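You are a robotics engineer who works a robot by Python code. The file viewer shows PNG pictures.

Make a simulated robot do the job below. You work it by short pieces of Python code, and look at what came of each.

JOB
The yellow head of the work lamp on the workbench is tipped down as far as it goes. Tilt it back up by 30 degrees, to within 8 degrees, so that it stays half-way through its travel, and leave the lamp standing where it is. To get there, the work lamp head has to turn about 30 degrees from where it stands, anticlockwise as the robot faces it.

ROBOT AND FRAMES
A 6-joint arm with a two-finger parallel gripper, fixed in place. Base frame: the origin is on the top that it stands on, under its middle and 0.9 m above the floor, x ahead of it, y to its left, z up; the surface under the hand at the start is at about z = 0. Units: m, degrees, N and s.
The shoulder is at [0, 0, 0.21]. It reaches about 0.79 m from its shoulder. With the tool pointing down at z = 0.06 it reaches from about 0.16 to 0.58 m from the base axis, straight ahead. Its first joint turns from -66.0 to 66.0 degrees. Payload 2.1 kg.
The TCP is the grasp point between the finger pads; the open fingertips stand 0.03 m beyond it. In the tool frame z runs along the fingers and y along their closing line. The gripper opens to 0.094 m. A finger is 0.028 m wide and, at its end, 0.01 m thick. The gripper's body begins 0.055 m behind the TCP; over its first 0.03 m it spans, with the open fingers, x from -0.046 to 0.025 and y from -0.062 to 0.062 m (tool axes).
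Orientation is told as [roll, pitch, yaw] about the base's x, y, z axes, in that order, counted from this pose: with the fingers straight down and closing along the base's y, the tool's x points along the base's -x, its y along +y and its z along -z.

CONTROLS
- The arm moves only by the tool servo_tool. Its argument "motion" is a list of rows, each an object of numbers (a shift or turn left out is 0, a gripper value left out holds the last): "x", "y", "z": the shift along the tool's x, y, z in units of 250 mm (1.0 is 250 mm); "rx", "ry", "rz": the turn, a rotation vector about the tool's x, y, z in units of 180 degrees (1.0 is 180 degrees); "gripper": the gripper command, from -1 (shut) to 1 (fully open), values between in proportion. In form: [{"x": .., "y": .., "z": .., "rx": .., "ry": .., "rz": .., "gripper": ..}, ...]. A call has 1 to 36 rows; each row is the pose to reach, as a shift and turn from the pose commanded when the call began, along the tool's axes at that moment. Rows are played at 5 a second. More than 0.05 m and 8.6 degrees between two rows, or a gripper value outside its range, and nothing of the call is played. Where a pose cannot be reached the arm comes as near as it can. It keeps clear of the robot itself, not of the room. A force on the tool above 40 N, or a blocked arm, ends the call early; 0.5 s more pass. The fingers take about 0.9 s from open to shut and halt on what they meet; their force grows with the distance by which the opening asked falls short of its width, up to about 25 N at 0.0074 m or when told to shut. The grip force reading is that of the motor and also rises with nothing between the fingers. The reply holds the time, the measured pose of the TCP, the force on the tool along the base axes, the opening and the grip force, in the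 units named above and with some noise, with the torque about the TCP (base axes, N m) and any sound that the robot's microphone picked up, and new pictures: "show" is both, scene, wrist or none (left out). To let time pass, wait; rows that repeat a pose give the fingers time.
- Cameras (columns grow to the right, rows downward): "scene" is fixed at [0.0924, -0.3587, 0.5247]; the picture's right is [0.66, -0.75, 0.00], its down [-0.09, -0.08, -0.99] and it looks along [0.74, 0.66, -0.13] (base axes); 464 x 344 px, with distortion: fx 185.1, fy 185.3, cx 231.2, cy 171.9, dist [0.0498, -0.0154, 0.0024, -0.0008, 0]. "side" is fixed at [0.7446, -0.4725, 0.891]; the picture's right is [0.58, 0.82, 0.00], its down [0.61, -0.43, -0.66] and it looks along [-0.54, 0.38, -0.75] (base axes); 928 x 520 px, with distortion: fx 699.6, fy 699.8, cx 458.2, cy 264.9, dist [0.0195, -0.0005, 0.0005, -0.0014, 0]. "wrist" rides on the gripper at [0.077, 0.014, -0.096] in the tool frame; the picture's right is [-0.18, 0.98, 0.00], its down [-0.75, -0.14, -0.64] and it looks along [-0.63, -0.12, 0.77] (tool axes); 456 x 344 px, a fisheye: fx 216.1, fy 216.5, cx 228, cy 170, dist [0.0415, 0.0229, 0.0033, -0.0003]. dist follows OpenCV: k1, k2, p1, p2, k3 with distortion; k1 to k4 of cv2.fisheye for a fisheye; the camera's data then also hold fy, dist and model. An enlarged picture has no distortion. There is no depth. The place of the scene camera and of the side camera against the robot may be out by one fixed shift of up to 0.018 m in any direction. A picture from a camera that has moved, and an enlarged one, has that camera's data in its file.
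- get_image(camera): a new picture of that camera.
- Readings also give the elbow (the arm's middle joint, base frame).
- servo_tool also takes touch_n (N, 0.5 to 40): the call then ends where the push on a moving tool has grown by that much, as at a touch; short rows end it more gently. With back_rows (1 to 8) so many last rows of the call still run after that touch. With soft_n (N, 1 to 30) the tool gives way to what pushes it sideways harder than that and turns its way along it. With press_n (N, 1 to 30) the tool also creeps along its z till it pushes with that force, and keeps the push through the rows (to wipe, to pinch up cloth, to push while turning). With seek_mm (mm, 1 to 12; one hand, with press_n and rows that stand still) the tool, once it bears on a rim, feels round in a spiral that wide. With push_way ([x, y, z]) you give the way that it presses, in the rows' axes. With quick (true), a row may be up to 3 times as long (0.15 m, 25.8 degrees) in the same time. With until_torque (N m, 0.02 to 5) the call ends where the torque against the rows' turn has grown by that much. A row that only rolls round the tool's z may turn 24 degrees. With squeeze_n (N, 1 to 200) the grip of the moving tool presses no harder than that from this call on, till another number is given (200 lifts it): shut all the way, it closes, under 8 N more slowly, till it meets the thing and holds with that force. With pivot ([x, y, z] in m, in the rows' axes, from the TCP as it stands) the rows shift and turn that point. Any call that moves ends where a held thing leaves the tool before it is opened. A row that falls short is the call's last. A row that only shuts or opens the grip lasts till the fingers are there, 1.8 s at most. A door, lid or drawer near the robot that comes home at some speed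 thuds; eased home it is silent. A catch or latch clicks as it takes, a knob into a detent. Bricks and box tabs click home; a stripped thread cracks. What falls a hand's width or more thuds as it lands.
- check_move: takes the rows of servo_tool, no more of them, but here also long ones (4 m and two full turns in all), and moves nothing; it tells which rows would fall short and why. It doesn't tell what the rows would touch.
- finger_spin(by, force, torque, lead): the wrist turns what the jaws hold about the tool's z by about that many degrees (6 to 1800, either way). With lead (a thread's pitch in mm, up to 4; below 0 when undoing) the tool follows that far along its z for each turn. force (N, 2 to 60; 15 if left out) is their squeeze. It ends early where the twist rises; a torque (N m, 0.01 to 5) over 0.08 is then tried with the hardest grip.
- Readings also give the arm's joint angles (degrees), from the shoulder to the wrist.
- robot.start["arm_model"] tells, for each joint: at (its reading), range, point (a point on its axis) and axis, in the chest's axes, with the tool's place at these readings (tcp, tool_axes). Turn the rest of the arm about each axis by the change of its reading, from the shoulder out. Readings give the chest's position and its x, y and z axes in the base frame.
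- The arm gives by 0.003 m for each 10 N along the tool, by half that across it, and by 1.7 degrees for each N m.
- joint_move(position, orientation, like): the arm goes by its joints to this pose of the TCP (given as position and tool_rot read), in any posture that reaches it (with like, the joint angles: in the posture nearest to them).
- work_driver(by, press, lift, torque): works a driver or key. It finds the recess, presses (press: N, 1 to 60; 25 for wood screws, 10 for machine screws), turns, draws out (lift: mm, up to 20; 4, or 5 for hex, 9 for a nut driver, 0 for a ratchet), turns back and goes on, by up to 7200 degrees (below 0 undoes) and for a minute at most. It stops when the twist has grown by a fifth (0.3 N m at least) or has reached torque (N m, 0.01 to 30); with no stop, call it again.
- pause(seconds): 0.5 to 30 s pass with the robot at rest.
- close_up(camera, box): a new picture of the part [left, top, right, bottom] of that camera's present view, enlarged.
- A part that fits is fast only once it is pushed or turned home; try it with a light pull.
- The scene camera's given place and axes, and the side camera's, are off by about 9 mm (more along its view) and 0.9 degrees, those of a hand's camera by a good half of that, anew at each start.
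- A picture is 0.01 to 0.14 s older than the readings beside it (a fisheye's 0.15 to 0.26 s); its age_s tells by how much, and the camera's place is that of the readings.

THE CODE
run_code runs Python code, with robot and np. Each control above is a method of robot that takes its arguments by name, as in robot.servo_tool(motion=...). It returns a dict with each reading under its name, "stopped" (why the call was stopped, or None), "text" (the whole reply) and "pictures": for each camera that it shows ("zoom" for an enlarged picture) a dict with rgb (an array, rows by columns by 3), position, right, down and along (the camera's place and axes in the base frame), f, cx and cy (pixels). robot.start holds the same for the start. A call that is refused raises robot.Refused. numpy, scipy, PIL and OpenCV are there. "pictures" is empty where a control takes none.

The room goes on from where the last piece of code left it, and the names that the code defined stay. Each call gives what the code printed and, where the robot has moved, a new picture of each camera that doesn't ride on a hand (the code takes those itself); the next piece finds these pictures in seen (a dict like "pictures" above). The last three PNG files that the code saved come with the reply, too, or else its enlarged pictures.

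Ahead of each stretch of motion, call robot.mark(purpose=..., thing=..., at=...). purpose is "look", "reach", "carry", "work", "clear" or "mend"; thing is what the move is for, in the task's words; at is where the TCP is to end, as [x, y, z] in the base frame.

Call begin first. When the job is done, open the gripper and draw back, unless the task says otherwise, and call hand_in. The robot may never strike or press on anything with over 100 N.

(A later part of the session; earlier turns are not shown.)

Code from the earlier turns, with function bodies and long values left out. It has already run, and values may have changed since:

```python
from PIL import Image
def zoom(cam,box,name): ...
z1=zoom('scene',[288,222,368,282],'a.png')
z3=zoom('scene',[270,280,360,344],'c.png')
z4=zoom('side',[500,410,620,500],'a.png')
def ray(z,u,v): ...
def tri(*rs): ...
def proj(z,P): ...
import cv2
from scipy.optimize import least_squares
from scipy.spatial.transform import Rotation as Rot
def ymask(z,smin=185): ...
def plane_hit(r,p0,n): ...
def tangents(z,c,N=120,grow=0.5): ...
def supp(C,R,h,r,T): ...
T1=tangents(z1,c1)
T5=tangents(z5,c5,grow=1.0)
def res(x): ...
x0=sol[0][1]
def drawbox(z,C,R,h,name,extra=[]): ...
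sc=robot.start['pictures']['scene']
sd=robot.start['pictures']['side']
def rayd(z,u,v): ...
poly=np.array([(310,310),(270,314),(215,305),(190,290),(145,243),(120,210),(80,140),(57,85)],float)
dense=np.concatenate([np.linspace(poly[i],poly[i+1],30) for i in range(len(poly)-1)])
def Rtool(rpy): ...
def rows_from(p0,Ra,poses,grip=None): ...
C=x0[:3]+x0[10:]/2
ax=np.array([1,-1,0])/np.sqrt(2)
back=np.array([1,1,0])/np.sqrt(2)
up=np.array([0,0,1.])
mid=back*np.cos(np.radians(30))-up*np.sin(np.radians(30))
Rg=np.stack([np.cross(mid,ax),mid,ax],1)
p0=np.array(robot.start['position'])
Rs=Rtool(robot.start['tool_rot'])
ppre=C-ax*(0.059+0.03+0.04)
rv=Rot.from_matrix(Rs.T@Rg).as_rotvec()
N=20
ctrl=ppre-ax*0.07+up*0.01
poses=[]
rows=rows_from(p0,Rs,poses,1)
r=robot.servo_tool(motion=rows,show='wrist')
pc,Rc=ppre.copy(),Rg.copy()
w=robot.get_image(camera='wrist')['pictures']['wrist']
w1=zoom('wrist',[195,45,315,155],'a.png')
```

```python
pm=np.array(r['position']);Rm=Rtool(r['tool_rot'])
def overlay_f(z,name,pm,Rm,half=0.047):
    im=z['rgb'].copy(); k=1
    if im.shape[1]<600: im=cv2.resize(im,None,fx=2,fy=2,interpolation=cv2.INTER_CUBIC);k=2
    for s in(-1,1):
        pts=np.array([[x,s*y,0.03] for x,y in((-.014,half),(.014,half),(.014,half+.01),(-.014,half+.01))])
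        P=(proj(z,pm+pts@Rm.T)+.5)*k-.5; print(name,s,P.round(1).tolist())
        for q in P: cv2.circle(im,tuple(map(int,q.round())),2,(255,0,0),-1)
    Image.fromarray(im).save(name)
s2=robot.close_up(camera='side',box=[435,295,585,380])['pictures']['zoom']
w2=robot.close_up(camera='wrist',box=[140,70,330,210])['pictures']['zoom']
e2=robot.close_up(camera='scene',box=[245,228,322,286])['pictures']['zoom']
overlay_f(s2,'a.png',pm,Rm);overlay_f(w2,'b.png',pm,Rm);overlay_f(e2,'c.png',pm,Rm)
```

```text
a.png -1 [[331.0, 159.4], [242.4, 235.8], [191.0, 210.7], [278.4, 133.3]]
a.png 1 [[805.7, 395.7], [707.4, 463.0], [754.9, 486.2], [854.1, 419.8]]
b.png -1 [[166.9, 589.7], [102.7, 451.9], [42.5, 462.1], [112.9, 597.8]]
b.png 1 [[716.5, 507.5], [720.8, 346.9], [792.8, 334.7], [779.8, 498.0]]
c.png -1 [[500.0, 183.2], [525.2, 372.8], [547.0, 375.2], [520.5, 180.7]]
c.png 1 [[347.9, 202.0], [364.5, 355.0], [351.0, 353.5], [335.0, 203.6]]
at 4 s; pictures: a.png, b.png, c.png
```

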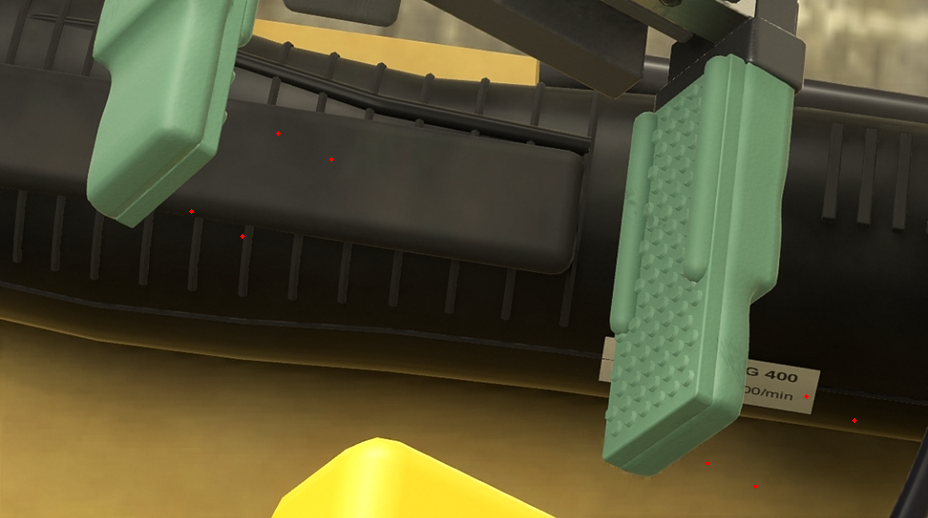

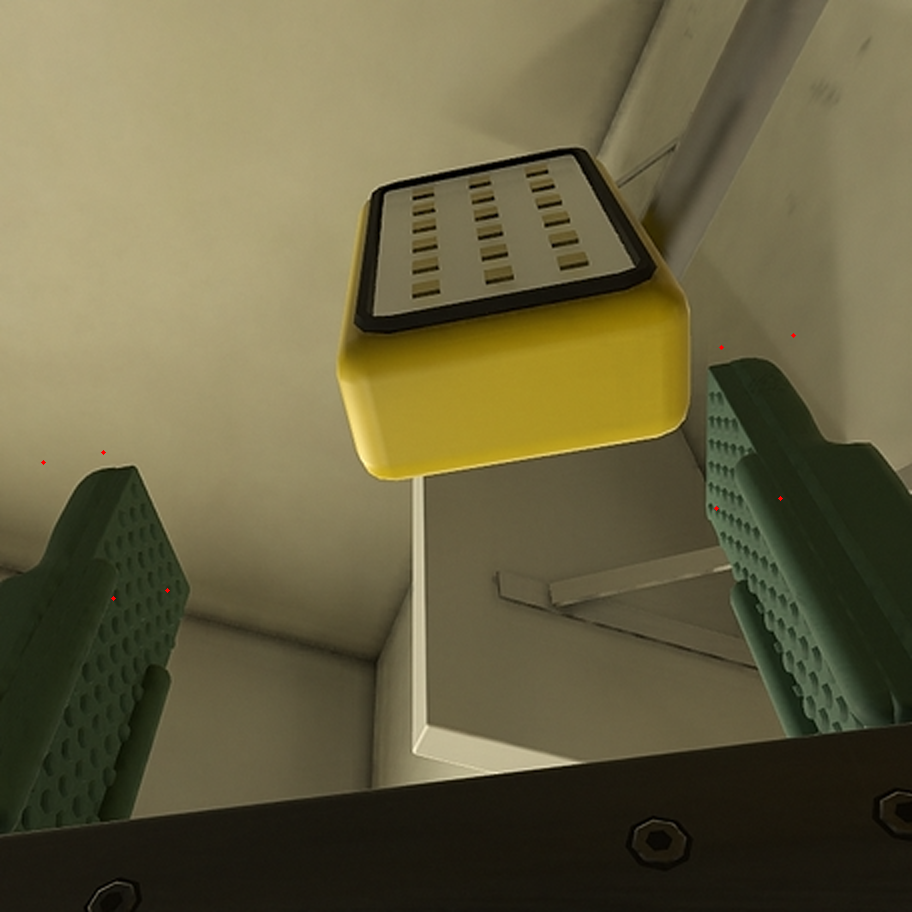

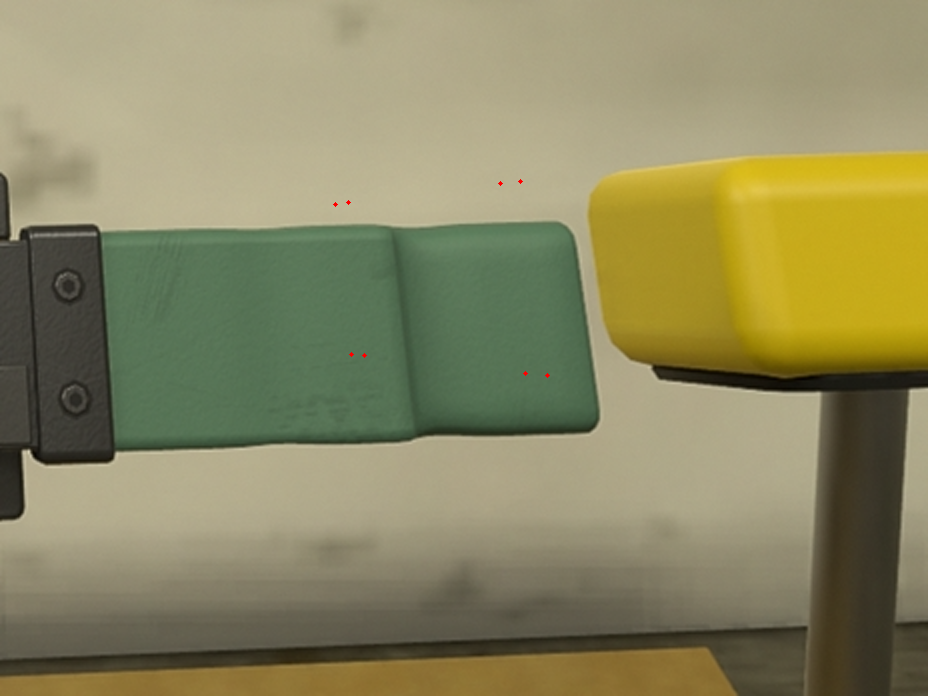

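```python
def projd(z,P):
    P=np.atleast_2d(P)-z['position']; Q=np.stack([P@z['right'],P@z['down'],P@z['along']],1)
    K=np.array([[z['f'],0,z['cx']],[0,z.get('fy',z['f']),z['cy']],[0,0,1]])
    return cv2.projectPoints(Q,np.zeros(3),np.zeros(3),K,np.array(z['dist']))[0][:,0]
def crop_ov(z,box,k,name):
    im=cv2.resize(z['rgb'][box[1]:box[3],box[0]:box[2]],None,fx=k,fy=k,interpolation=cv2.INTER_CUBIC)
    im=(255*(im/255)**0.7).astype(np.uint8)
    for s in(-1,1):
        pts=np.array([[x,s*y,0.03] for x,y in((-.014,.047),(.014,.047),(.014,.057),(-.014,.057))])
        P=(projd(z,p0+pts@Rs.T)-box[:2]+.5)*k-.5; print(name,s,P.round(1).tolist())
        for q in P: cv2.circle(im,tuple(map(int,q.round())),2,(255,0,0),-1)
    Image.fromarray(im).save(name)
crop_ov(sc,[100,190,270,330],6,'a.png');crop_ov(sd,[250,60,400,160],6,'b.png')
hsv=cv2.cvtColor(w1['rgb'],cv2.COLOR_RGB2HSV)
mw,cw=ymask(w1,135)
im=cv2.resize(w1['rgb'],None,fx=2,fy=2)
for p in cw: im[int(p[1]*2),int(p[0]*2)]=(255,0,0)
Image.fromarray(im).save('c.png')
```

```text
a.png -1 [[758.6, 457.7], [581.2, 583.1], [642.7, 631.4], [819.1, 492.5]]
a.png 1 [[380.4, 244.5], [216.8, 303.5], [191.6, 284.7], [353.0, 229.4]]
b.png -1 [[353.6, 489.9], [279.1, 406.9], [226.9, 427.4], [300.7, 511.3]]
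b.png 1 [[824.1, 299.2], [744.0, 223.8], [790.9, 205.3], [871.4, 280.0]]
at 4 s; pictures: a.png, b.png, c.png
```

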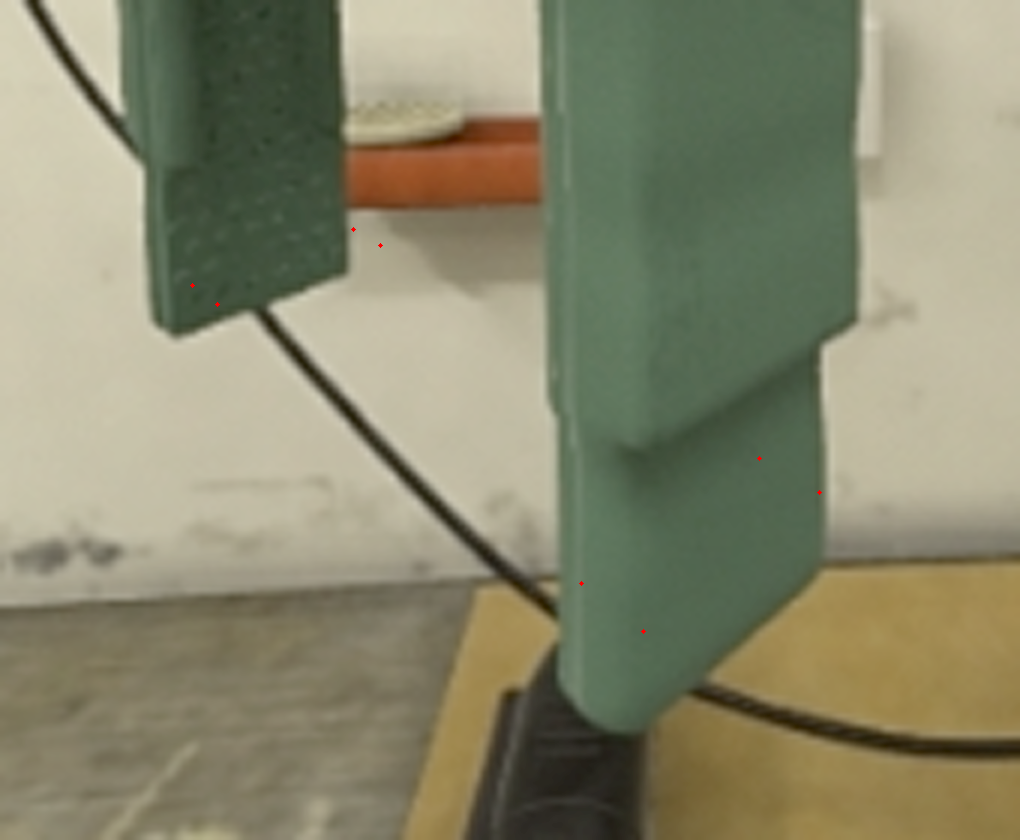

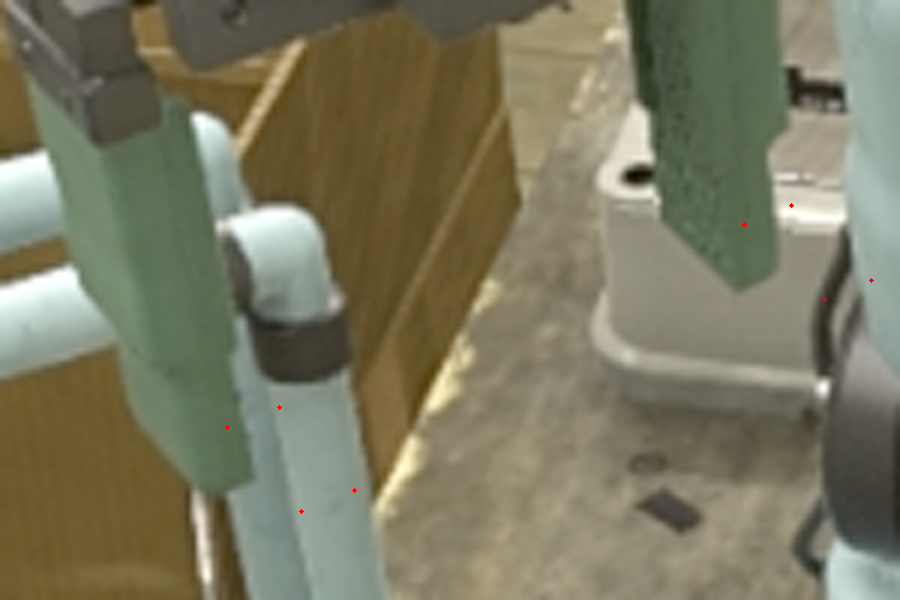

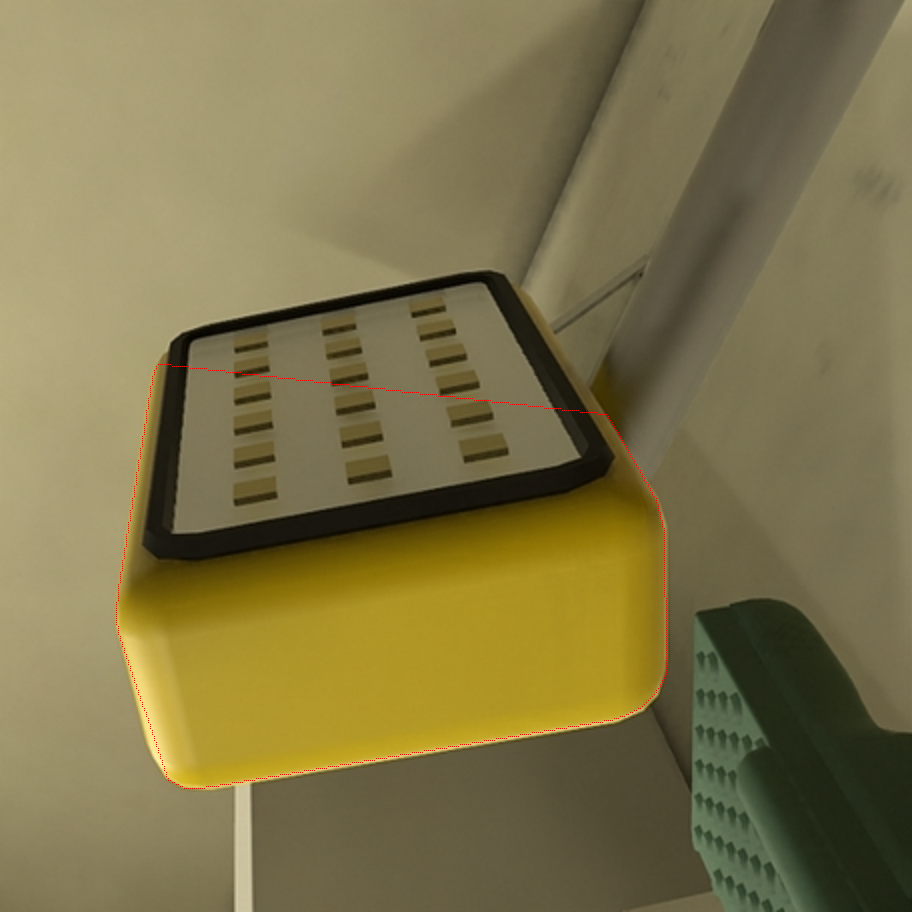

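```python
h2=lambda u,v:((u+.5)/2-.5,(v+.5)/2-.5)
def cr(box,k,u,v): return ((u+.5)/k-.5+box[0],(v+.5)/k-.5+box[1])
# camera index: 0 scene, 1 side, 2 wrist ; finger point: (sx, side, outer)
obs=[]
for fp,uv in (((-1,-1,0),(217,152)),((1,-1,0),(132,228)),((-1,1,0),(700,398)),((1,1,0),(603,460))): obs.append((1,pm,Rm,fp,ray(s2,*uv),0.0006))
for fp,uv in (((-1,-1,0),(189,590)),((1,-1,0),(135,466)),((-1,1,0),(707,516)),((1,1,0),(709,367))): obs.append((2,pm,Rm,fp,ray(w2,*h2(*uv)),0.0005))
for fp,uv in (((-1,-1,1),(571,223)),((1,-1,1),(601,430))): obs.append((0,pm,Rm,fp,ray(e2,*h2(*uv)),0.001))
for fp,uv in (((-1,1,0),(348,273)),((1,1,0),(177,338)),((1,-1,0),(558,688)),((-1,-1,1),(828,578)),((1,-1,1),(625,748))): obs.append((0,p0,Rs,fp,rayd(sc,*cr([100,190],6,*uv)),0.001))
for fp,uv in (((-1,1,0),(738,291)),((1,1,0),(661,216)),((-1,-1,0),(252,481))): obs.append((1,p0,Rs,fp,rayd(sd,*cr([250,60],6,*uv)),0.0012))
def lineplane(z,a,b,inside):
    p,d1=ray(z,*a);_,d2=ray(z,*b);n=np.cross(d1,d2);n/=np.linalg.norm(n)
    if n@ray(z,*inside)[1]>0:n=-n
    return p,n
wl=[((158,360),(118,598)),((118,630),(152,752)),((215,788),(620,721)),((667,670),(666,530)),((656,492),(528,294)),((645,713),(661,697)),((160,770),(178,787))]
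TW=(np.array(w1['position']),np.array([lineplane(w1,h2(*a),h2(*b),h2(400,600))[1] for a,b in wl]))
postrays=[(2,ray(w1,*h2(773,2))),(2,ray(w1,*h2(607,355))),(2,ray(w1,*h2(905,5))),(2,ray(w1,*h2(655,470))),
 (0,ray(z1,*h2(299,460))),(0,ray(z1,*h2(384,460))),(0,ray(z3,*h2(436,250))),(0,ray(z3,*h2(510,250))),
 (1,ray(z4,421,285)),(1,ray(z4,396,390))]
def unpack(x):
    cams=[(x[6*i:6*i+3],Rot.from_rotvec(x[6*i+3:6*i+6]).as_matrix()) for i in range(3)]
    return cams,x[18:21],Rot.from_euler('ZYX',x[21:24],degrees=True).as_matrix(),x[24:27],x[27],x[28:30],x[30],x[31:34]
def resb(x,verbose=False):
    cams,Cb,Rb,hb,rb,pxy,pr,fg=unpack(x);out=[]
    for ci,P,R,(sx,s,o),(p,d),sig in obs:
        X=P+R@np.array([sx*(0.014+fg[0]),s*(0.047+fg[1]+o*0.009),0.03+fg[2]])
        e=np.cross(X-p-cams[ci][0],cams[ci][1]@d); out+=list(e/sig)
        if verbose: print(ci,(sx,s,o),round(np.linalg.norm(e)*1000,2))
    for ci,T,sig in((0,T1,.001),(1,T5,.001),(2,TW,.0003)):
        e=supp(Cb,Rb,hb,rb,(T[0]+cams[ci][0],T[1]@cams[ci][1].T)); out+=list(e/sig)
        if verbose: print('sil',ci,np.sqrt((e**2).mean())*1000)
    for ci,(p,d) in postrays:
        p=p+cams[ci][0];d=cams[ci][1]@d;n=np.array([-d[1],d[0]]);n/=np.linalg.norm(n)
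        e=abs(n@(pxy-p[:2]))-pr; out.append(e/0.0004)
        if verbose: print('post',ci,round(e*1000,2))
    for i,(sp,sr) in enumerate(((.012,.9),(.012,.9),(.004,.5))):
        out+=list(x[6*i:6*i+3]/sp)+list(x[6*i+3:6*i+6]/np.radians(sr))
    out+=list(fg/0.001); out.append(x[22]/0.2)
    return np.array(out)
xi=np.concatenate([np.zeros(18),C,[-45,0,-30],[.059,.037,.017,.008],[.548,-.232,.008],[0,0,0]])
xi[0:3]=[0,.008,.008];xi[6:9]=[.005,.015,0];xi[18:21]+=[.005,.012,.005];xi[28:30]+=[.005,.012]
sb=least_squares(resb,xi,x_scale=[.01]*21+[1]*3+[.01]*10)
resb(sb.x,True)
cams,Cb,Rb,hb,rb,pxy,pr,fg=unpack(sb.x)
sg=np.sqrt(np.diag(np.linalg.inv(sb.jac.T@sb.jac)))
print(sb.cost);print(sb.x[:18].reshape(3,6));print('C',Cb,sg[18:21],'ang',sb.x[21:24],sg[21:24],'h',hb,rb,'post',pxy,pr,'fg',fg)
print('C in tool',Rm.T@(Cb-pm))
p,d=ray(z4,378,257);p=p+cams[1][0];d=cams[1][1]@d
top=tri((p,d),(np.array([*pxy,0]),up));print('post top',top, 'in head axes',Rb.T@(top[0]-Cb))
print('post from centre: along',ax[:2]@(pxy-Cb[:2]),'back',back[:2]@(pxy-Cb[:2]))
```

```text
1 (-1, -1, 0) 0.15
1 (1, -1, 0) 0.11
1 (-1, 1, 0) 0.63
1 (1, 1, 0) 0.13
2 (-1, -1, 0) 0.46
2 (1, -1, 0) 0.16
2 (-1, 1, 0) 0.64
2 (1, 1, 0) 0.12
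0 (-1, -1, 1) 0.61
0 (1, -1, 1) 0.38
0 (-1, 1, 0) 0.32
0 (1, 1, 0) 1.07
0 (1, -1, 0) 0.41
0 (-1, -1, 1) 0.41
0 (1, -1, 1) 0.14
1 (-1, 1, 0) 0.51
1 (1, 1, 0) 0.58
1 (-1, -1, 0) 0.5
sil 0 0.1425829456494418
sil 1 0.1367383068536328
sil 2 0.16610723606974306
post 2 0.38
post 2 -0.22
post 2 -0.08
post 2 -0.51
post 0 0.22
post 0 -0.24
post 0 -0.08
post 0 0.0
post 1 0.25
post 1 0.28
16.187311785669383
[[ 0.0124  0.0109 -0.0031  0.0021 -0.0012  0.008 ]
 [ 0.0105  0.0084 -0.0005  0.009  -0.0027  0.0008]
 [-0.0094  0.0042 -0.0055  0.009   0.004  -0.001 ]]
C [ 0.5332 -0.2433  0.3023] [0.0007 0.0008 0.0006] ang [-44.9793  -0.1249 -29.9077] [0.2523 0.1679 0.3782] h [0.0592 0.0367 0.017 ] 0.007362336425919475 post [ 0.5577 -0.2192] 0.007929586719373232 fg [-0.0002  0.0006  0.0002]
C in tool [-0.0078  0.0184  0.13  ]
post top (array([ 0.5579, -0.219 ,  0.2844]), [np.float64(0.00025284866145528433), np.float64(0.00025284866145525934)]) in head axes [0.0003 0.0389 0.0017]
post from centre: along 0.0003254718983720264 back 0.03437347518495621
at 4 s; pictures: none, as the robot has not moved
```

```python
pg=Cb-ax*0.047
D=pg-pc; al=D@ax; lat=D-al*ax; print(al,lat)
N=10;poses=[]
for i in range(1,N+1):
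    t=i/N; s=0.5*t+0.5*(3*t*t-2*t**3); u=min(1,t/0.45); u=3*u*u-2*u**3
    poses.append((pc+ax*al*s+lat*u,Rg))
rows=rows_from(pc,Rc,poses,1)
print(robot.check_move(motion=rows)['text'])
robot.mark(purpose='reach',thing='yellow head of the work lamp',at=[float(v) for v in pg])
r=robot.servo_tool(motion=rows,touch_n=3,show='wrist')
print(r['text'],r['stopped'])
pc=pg.copy()
w3=zoom('wrist',[130,70,340,230],'a.png')
s3=zoom('side',[430,330,610,520],'b.png')
e3=zoom('scene',[270,215,380,295],'c.png')
```

```text
0.08065852865181723 [ 0.0138  0.0138 -0.002 ]
every row is in reach
clock: 8.3
position: [0.4995, -0.2108, 0.3028]
tool_rot: [-89.5, -60.0, 44.5]
wrist_force: [-0.2, -0.4, -0.6]
wrist_torque: [-0.02, 0.0, 0.01]
width: 0.094
grasp_force: 0.0
joint angles: [11.3, 15.4, 0.0, 126.3, -89.5, 33.8, 59.6]
elbow: [0.0644, -0.0145, 0.4506]
joints allow a turn about the tool's z of: [110.0, -230.0]
chest position: [0.0, 0.0011, 0.2106]
chest axes: [[1.0, 0.0, 0.0], [0.0, 1.0, 0.0], [0.0, 0.0, 1.0]] None
1.89 times; it has an f, cx and cy of its own {'position': array([ 0.4133, -0.161 ,  0.2286]), 'right': array([ 0.6666,  0.6677, -0.3315]), 'down': array([-0.2707,  0.6311,  0.7268]), 'along': array([ 0.6945, -0.3948,  0.6015]), 'f': 408.5, 'cx': 210.3, 'cy': 274.4, 'age_s': 0.227} (456, 456, 3)
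2.74 times; it has an f, cx and cy of its own {'position': array([ 0.7446, -0.4725,  0.891 ]), 'right': array([0.5775, 0.8164, 0.    ]), 'down': array([ 0.6118, -0.4329, -0.662 ]), 'along': array([-0.5405,  0.3824, -0.7495]), 'f': 1916.7, 'cx': 294.6, 'cy': -178.3, 'age_s': 0.096} (518, 928, 3)
4.33 times; it has an f, cx and cy of its own {'position': array([ 0.0923, -0.3587,  0.5247]), 'right': array([ 0.6609, -0.7505,  0.    ]), 'down': array([-0.0942, -0.083 , -0.9921]), 'along': array([ 0.7446,  0.6556, -0.1255]), 'f': 802.3, 'cx': -165.1, 'cy': -176.8, 'age_s': 0.015} (348, 464, 3)
at 8 s; pictures: scene, side, a.png, b.png, c.png
```

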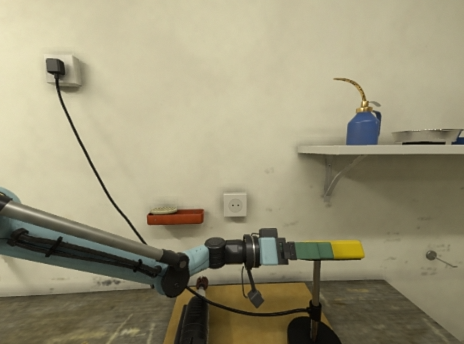

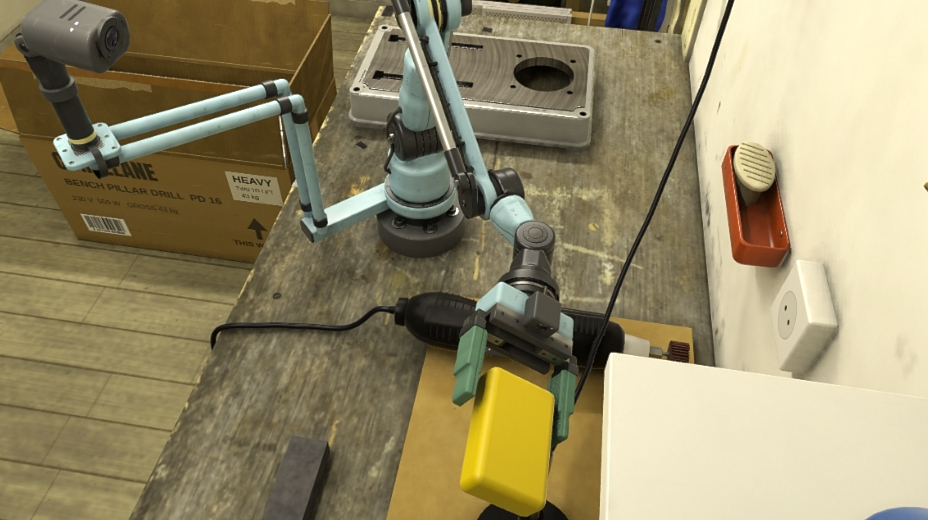

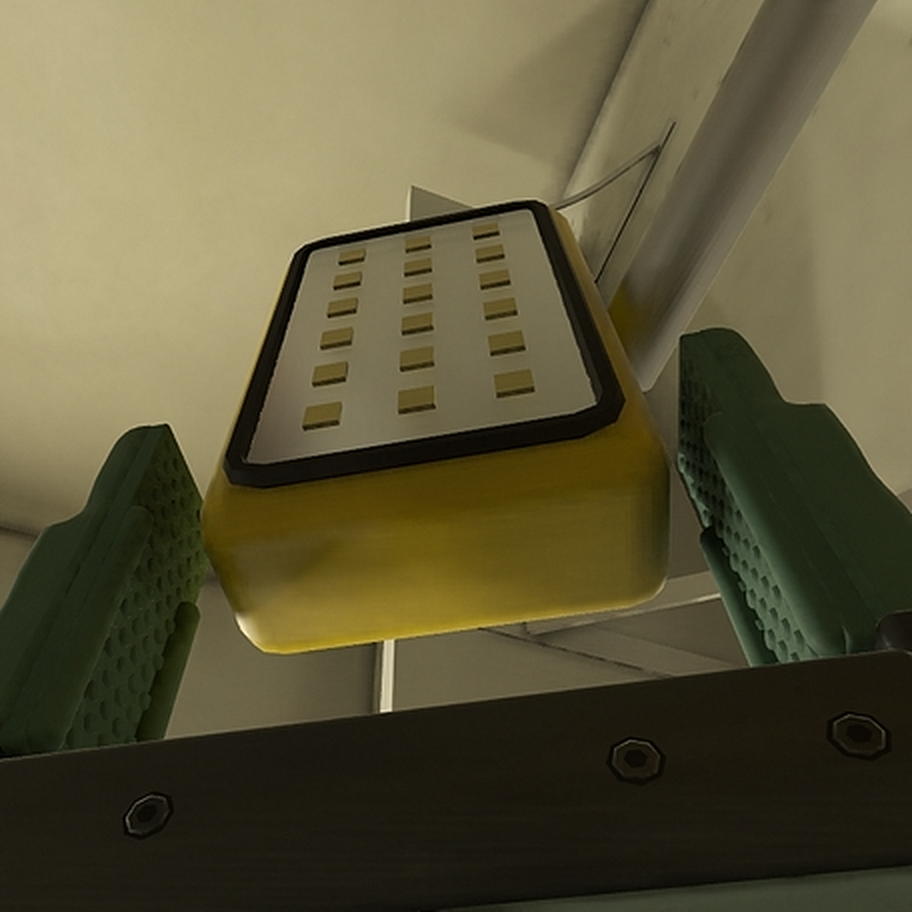

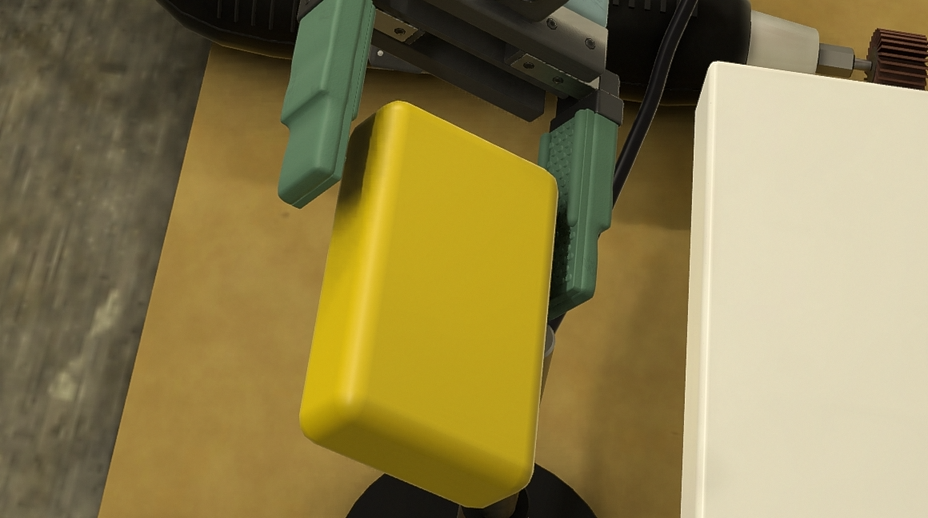

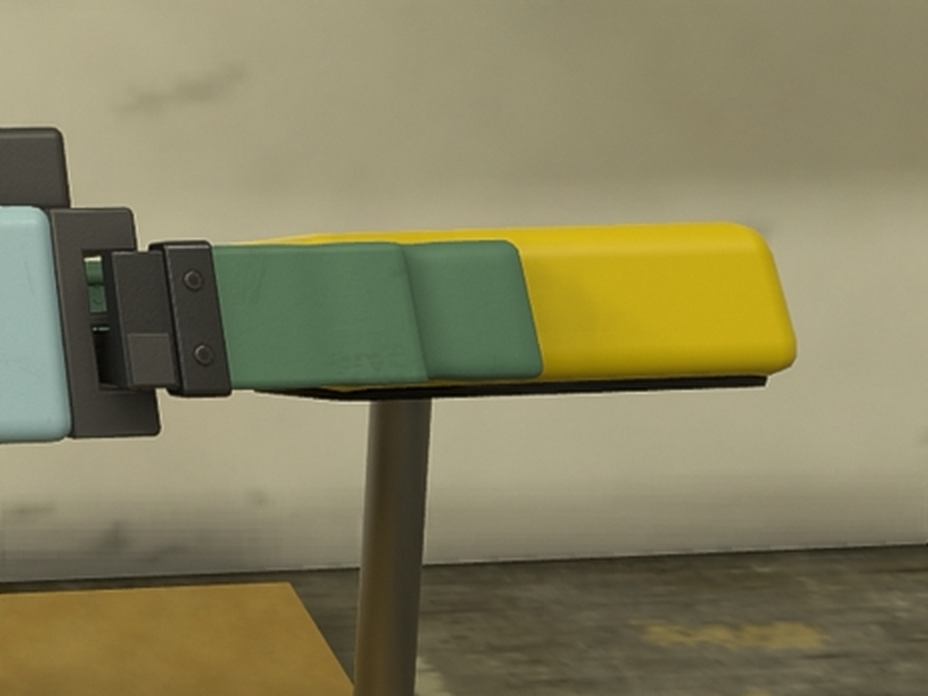

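```python
base_before=robot.close_up(camera='scene',box=[270,280,360,344])['pictures']['zoom']
robot.mark(purpose='reach',thing='yellow head of the work lamp',at=[float(v) for v in pg])
r=robot.servo_tool(motion=[{'gripper':-1}],squeeze_n=20,show='wrist')
print(r['text'],r['stopped'])
w3=zoom('wrist',[130,70,340,230],'a.png')
s3=zoom('side',[430,330,610,520],'b.png')
```

```text
clock: 9.6
position: [0.4995, -0.2099, 0.2991]
tool_rot: [-90.2, -59.9, 45.4]
wrist_force: [2.5, 1.0, -0.5]
mean force: [1.24, 0.98, -0.22]
wrist_torque: [-0.07, -0.01, 0.0]
width: 0.0797
grasp_force: 20.5
joint angles: [11.3, 15.7, 0.0, 126.9, -90.2, 33.5, 60.0]
elbow: [0.0658, -0.0148, 0.4493]
joints allow a turn about the tool's z of: [110.0, -230.0]
chest position: [0.0, 0.0011, 0.2106]
chest axes: [[1.0, 0.0, -0.0001], [0.0, 1.0, 0.0], [0.0001, 0.0, 1.0]] None
1.89 times; it has an f, cx and cy of its own {'position': array([ 0.4132, -0.1612,  0.2277]), 'right': array([ 0.6643,  0.6683, -0.3348]), 'down': array([-0.2755,  0.6353,  0.7214]), 'along': array([ 0.6949, -0.387 ,  0.6061]), 'f': 408.5, 'cx': 210.3, 'cy': 274.4, 'age_s': 0.225} (456, 456, 3)
2.74 times; it has an f, cx and cy of its own {'position': array([ 0.7446, -0.4725,  0.891 ]), 'right': array([0.5775, 0.8164, 0.    ]), 'down': array([ 0.6118, -0.4329, -0.662 ]), 'along': array([-0.5405,  0.3824, -0.7495]), 'f': 1916.7, 'cx': 294.6, 'cy': -178.3, 'age_s': 0.061} (518, 928, 3)
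at 10 s; pictures: scene, side, a.png, b.png
```

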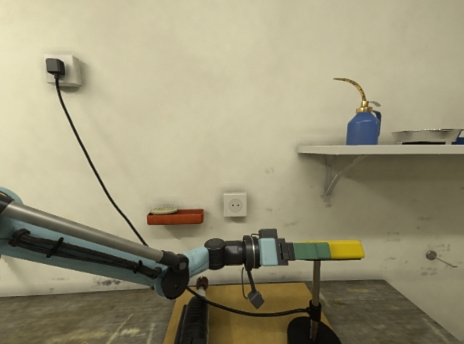

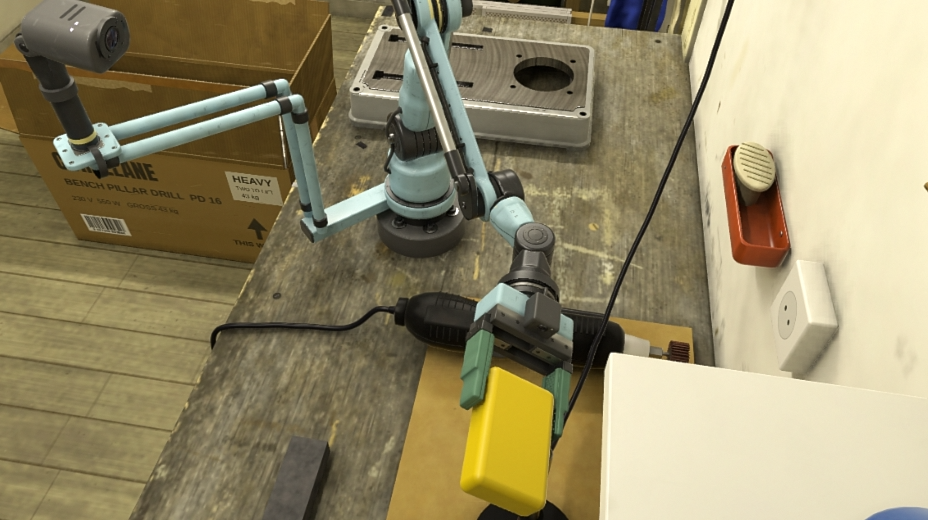

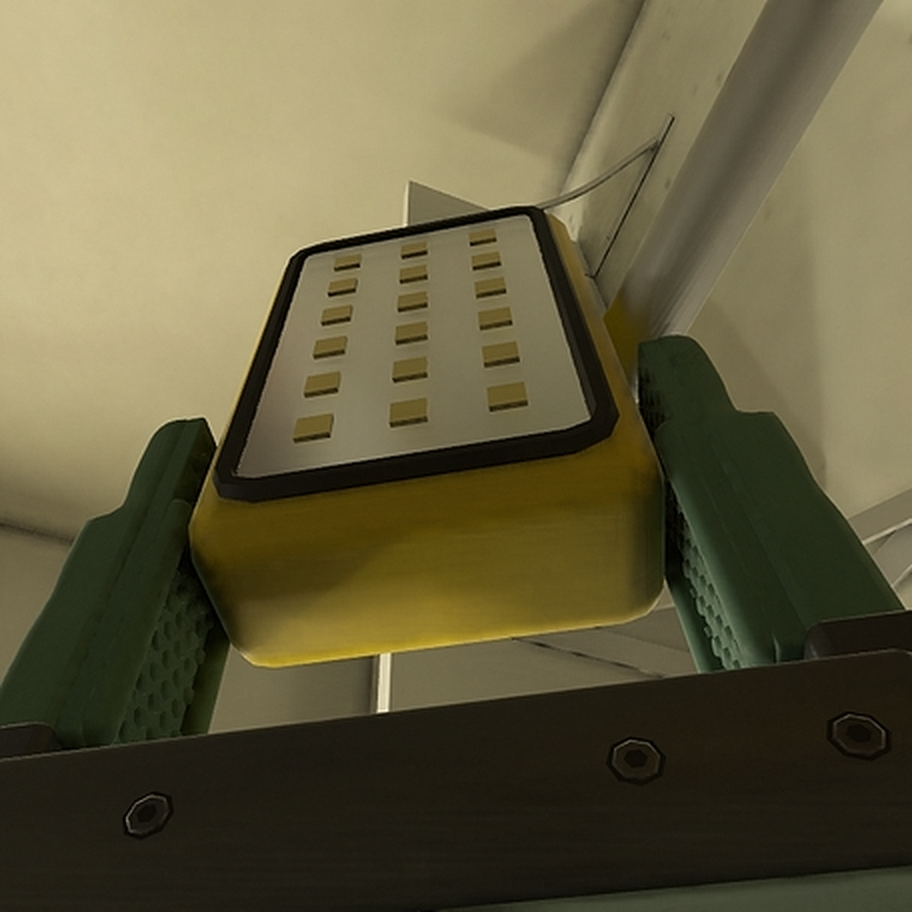

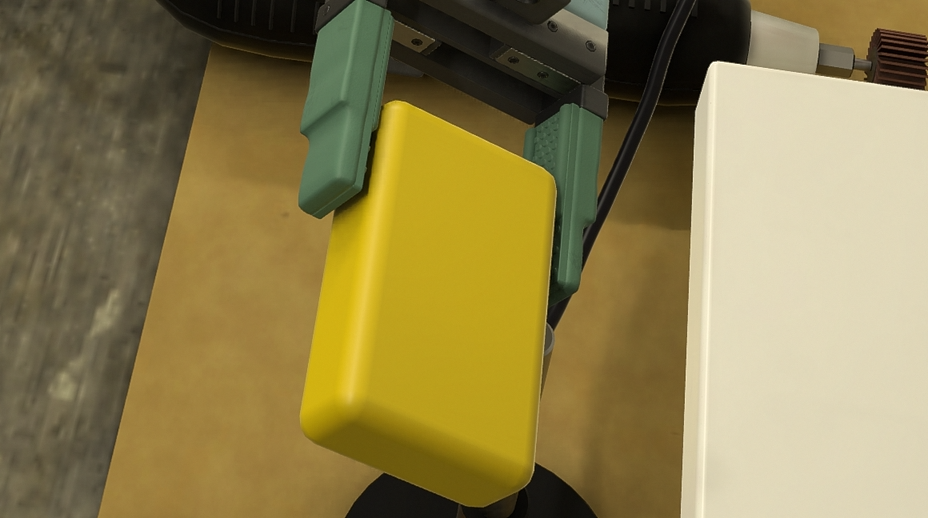

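```python
H=np.array([0.5577,-0.2192,0.283])
pm2=np.array(r['position'])
Hc=H+0.5*(pg-pm2)
def arc(a):
    Q=Rot.from_rotvec(-ax*np.radians(a)).as_matrix()
    return Hc+Q@(pg-Hc),Q@Rg
poses=[arc(a) for a in (1.5,4,7,10)]
robot.mark(purpose='work',thing='yellow head of the work lamp',at=[float(v) for v in arc(30)[0]])
r=robot.servo_tool(motion=rows_from(pc,Rc,poses),until_torque=1.0,show='wrist')
print(r['text'],r['stopped'])
pc,Rc=poses[-1];print(pc)
w3=zoom('wrist',[130,70,340,230],'a.png')
s3=zoom('side',[430,330,610,520],'b.png')
e3=zoom('scene',[270,280,360,344],'c.png')
```

```text
clock: 10.9
position: [0.5014, -0.207, 0.3055]
tool_rot: [-90.2, -50.1, 45.3]
wrist_force: [-3.0, -1.0, -5.2]
wrist_torque: [0.04, 0.08, 0.01]
width: 0.0797
grasp_force: 20.0
joint angles: [10.8, 15.2, 0.0, 125.4, -90.2, 34.2, 50.2]
elbow: [0.0664, -0.0119, 0.4482]
joints allow a turn about the tool's z of: [120.0, -220.0]
chest position: [0.0, 0.0011, 0.2106]
chest axes: [[1.0, 0.0, -0.0001], [0.0, 1.0, 0.0], [0.0001, 0.0, 1.0]] None
[ 0.5025 -0.2075  0.308 ]
1.89 times; it has an f, cx and cy of its own {'position': array([ 0.4057, -0.1669,  0.2387]), 'right': array([ 0.6165,  0.6159, -0.4905]), 'down': array([-0.1894,  0.7206,  0.667 ]), 'along': array([ 0.7643, -0.3182,  0.5609]), 'f': 408.5, 'cx': 210.3, 'cy': 274.4, 'age_s': 0.226} (456, 456, 3)
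2.74 times; it has an f, cx and cy of its own {'position': array([ 0.7446, -0.4725,  0.891 ]), 'right': array([0.5775, 0.8164, 0.    ]), 'down': array([ 0.6118, -0.4329, -0.662 ]), 'along': array([-0.5405,  0.3824, -0.7495]), 'f': 1916.7, 'cx': 294.6, 'cy': -178.3, 'age_s': 0.062} (518, 928, 3)
5.30 times; it has an f, cx and cy of its own {'position': array([ 0.0923, -0.3587,  0.5246]), 'right': array([ 0.6609, -0.7505, -0.0001]), 'down': array([-0.0943, -0.0829, -0.9921]), 'along': array([ 0.7446,  0.6556, -0.1255]), 'f': 981.6, 'cx': -199.4, 'cy': -542.5, 'age_s': 0.013} (348, 464, 3)
at 11 s; pictures: scene, side, a.png, b.png, c.png
```

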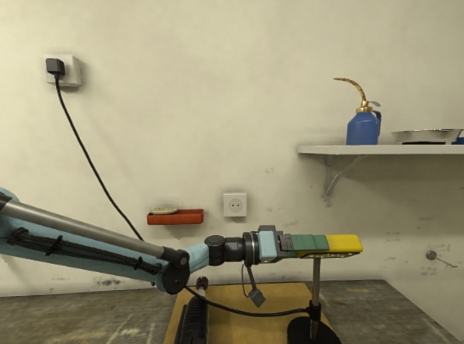

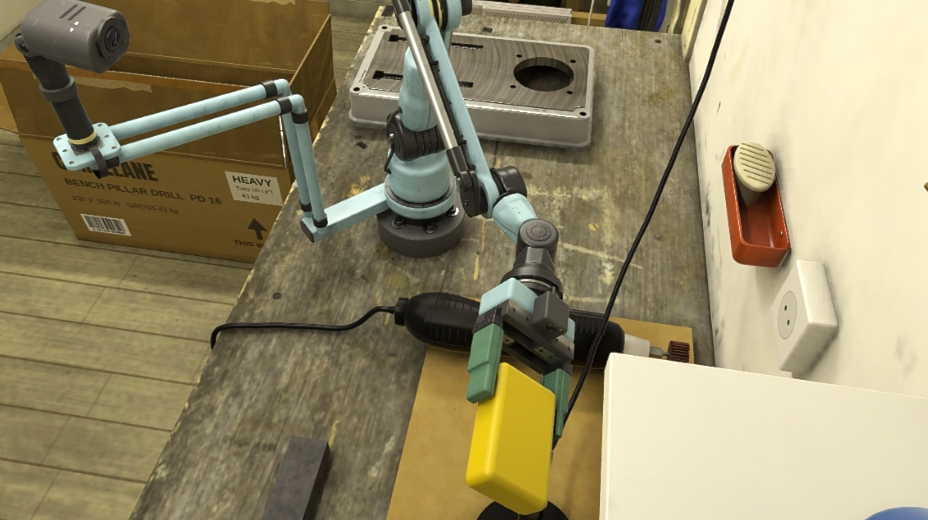

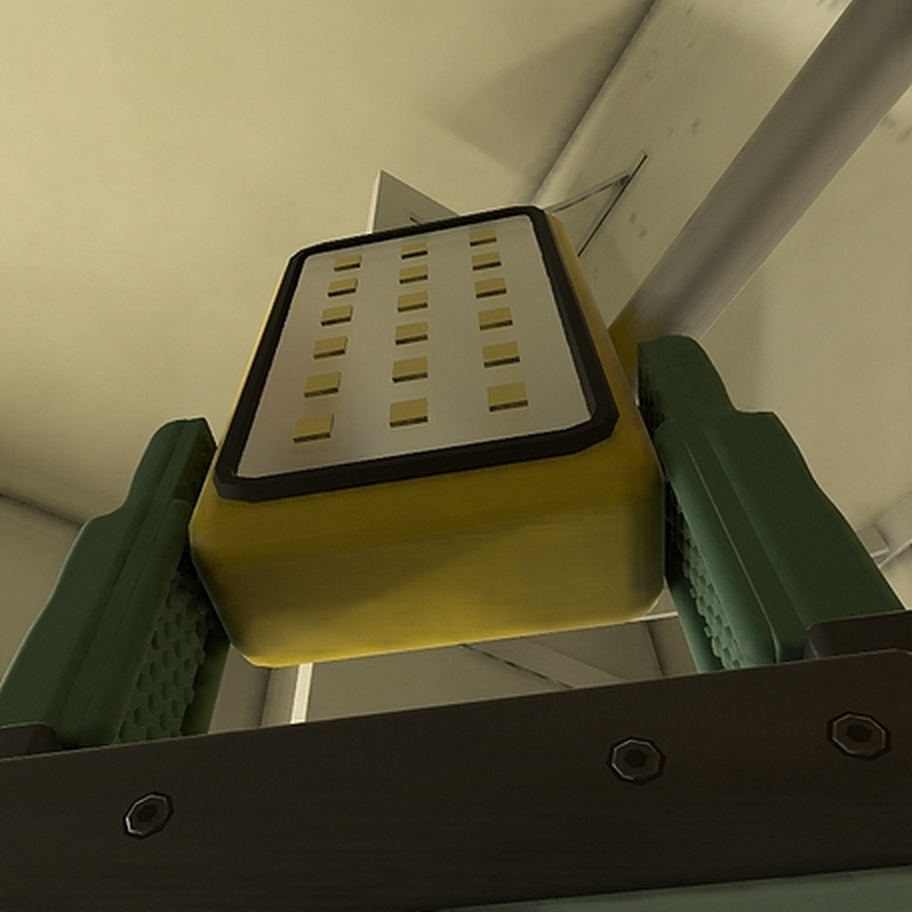

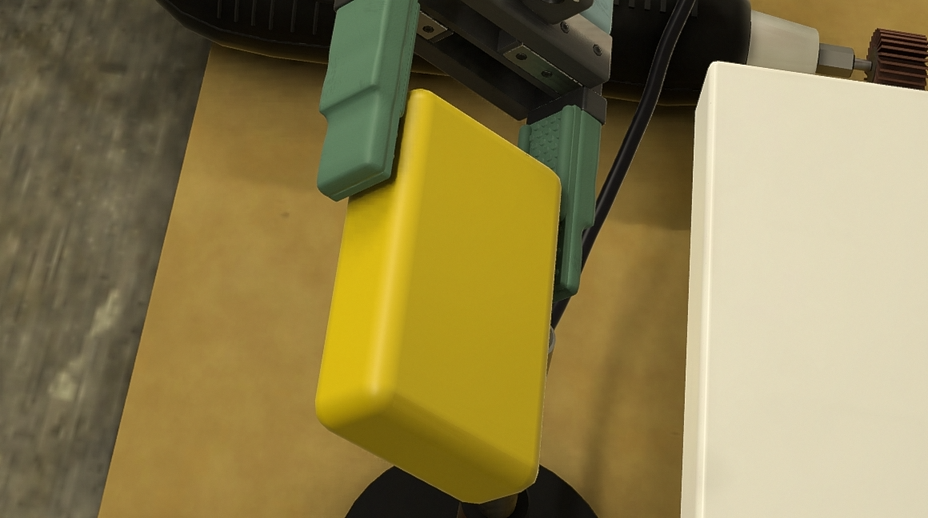

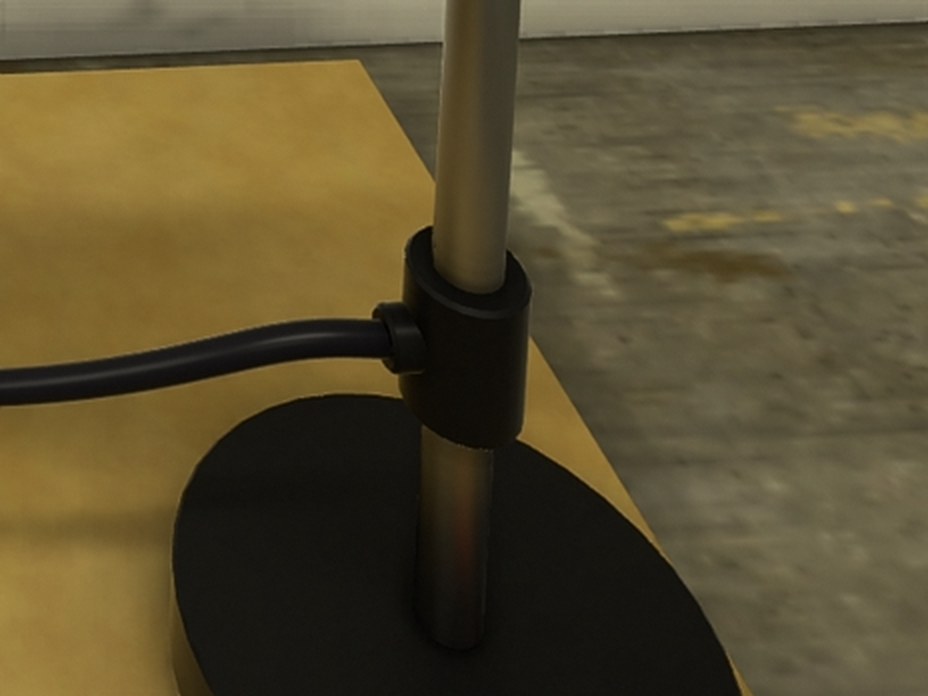

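```python
poses=[arc(a) for a in (12,15,18,21,24,27,29,30.3)]
robot.mark(purpose='work',thing='yellow head of the work lamp',at=[float(v) for v in poses[-1][0]])
r=robot.servo_tool(motion=rows_from(pc,Rc,poses),until_torque=1.0,show='wrist')
print(r['text'],r['stopped'])
pc,Rc=poses[-1];print(pc)
w3=zoom('wrist',[130,70,340,230],'a.png')
s3=zoom('side',[430,330,610,520],'b.png')
e3=zoom('scene',[270,280,360,344],'c.png')
```

```text
clock: 12.8
position: [0.5099, -0.2005, 0.317]
tool_rot: [-90.0, -29.8, 44.7]
wrist_force: [-3.4, -0.3, -3.1]
wrist_torque: [-0.01, -0.07, -0.07]
width: 0.0797
grasp_force: 19.8
joint angles: [9.3, 15.2, 0.0, 122.5, -90.1, 36.0, 29.8]
elbow: [0.0649, -0.0093, 0.4497]
joints allow a turn about the tool's z of: [140.0, -200.0]
chest position: [0.0, 0.0011, 0.2106]
chest axes: [[1.0, 0.0, 0.0], [0.0, 1.0, 0.0], [0.0, 0.0, 1.0]] None
[ 0.5096 -0.2004  0.3173]
1.89 times; it has an f, cx and cy of its own {'position': array([ 0.3992, -0.1741,  0.2659]), 'right': array([ 0.4631,  0.4538, -0.7614]), 'down': array([-0.0367,  0.8681,  0.4951]), 'along': array([ 0.8855, -0.2012,  0.4187]), 'f': 408.5, 'cx': 210.3, 'cy': 274.4, 'age_s': 0.206} (456, 456, 3)
2.74 times; it has an f, cx and cy of its own {'position': array([ 0.7446, -0.4725,  0.891 ]), 'right': array([0.5775, 0.8164, 0.    ]), 'down': array([ 0.6118, -0.4329, -0.662 ]), 'along': array([-0.5405,  0.3824, -0.7495]), 'f': 1916.7, 'cx': 294.6, 'cy': -178.3, 'age_s': 0.108} (518, 928, 3)
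5.30 times; it has an f, cx and cy of its own {'position': array([ 0.0923, -0.3587,  0.5246]), 'right': array([ 0.6609, -0.7505,  0.    ]), 'down': array([-0.0942, -0.0829, -0.9921]), 'along': array([ 0.7446,  0.6556, -0.1255]), 'f': 981.6, 'cx': -199.4, 'cy': -542.5, 'age_s': 0.026} (348, 464, 3)
at 13 s; pictures: scene, side, a.png, b.png, c.png
```

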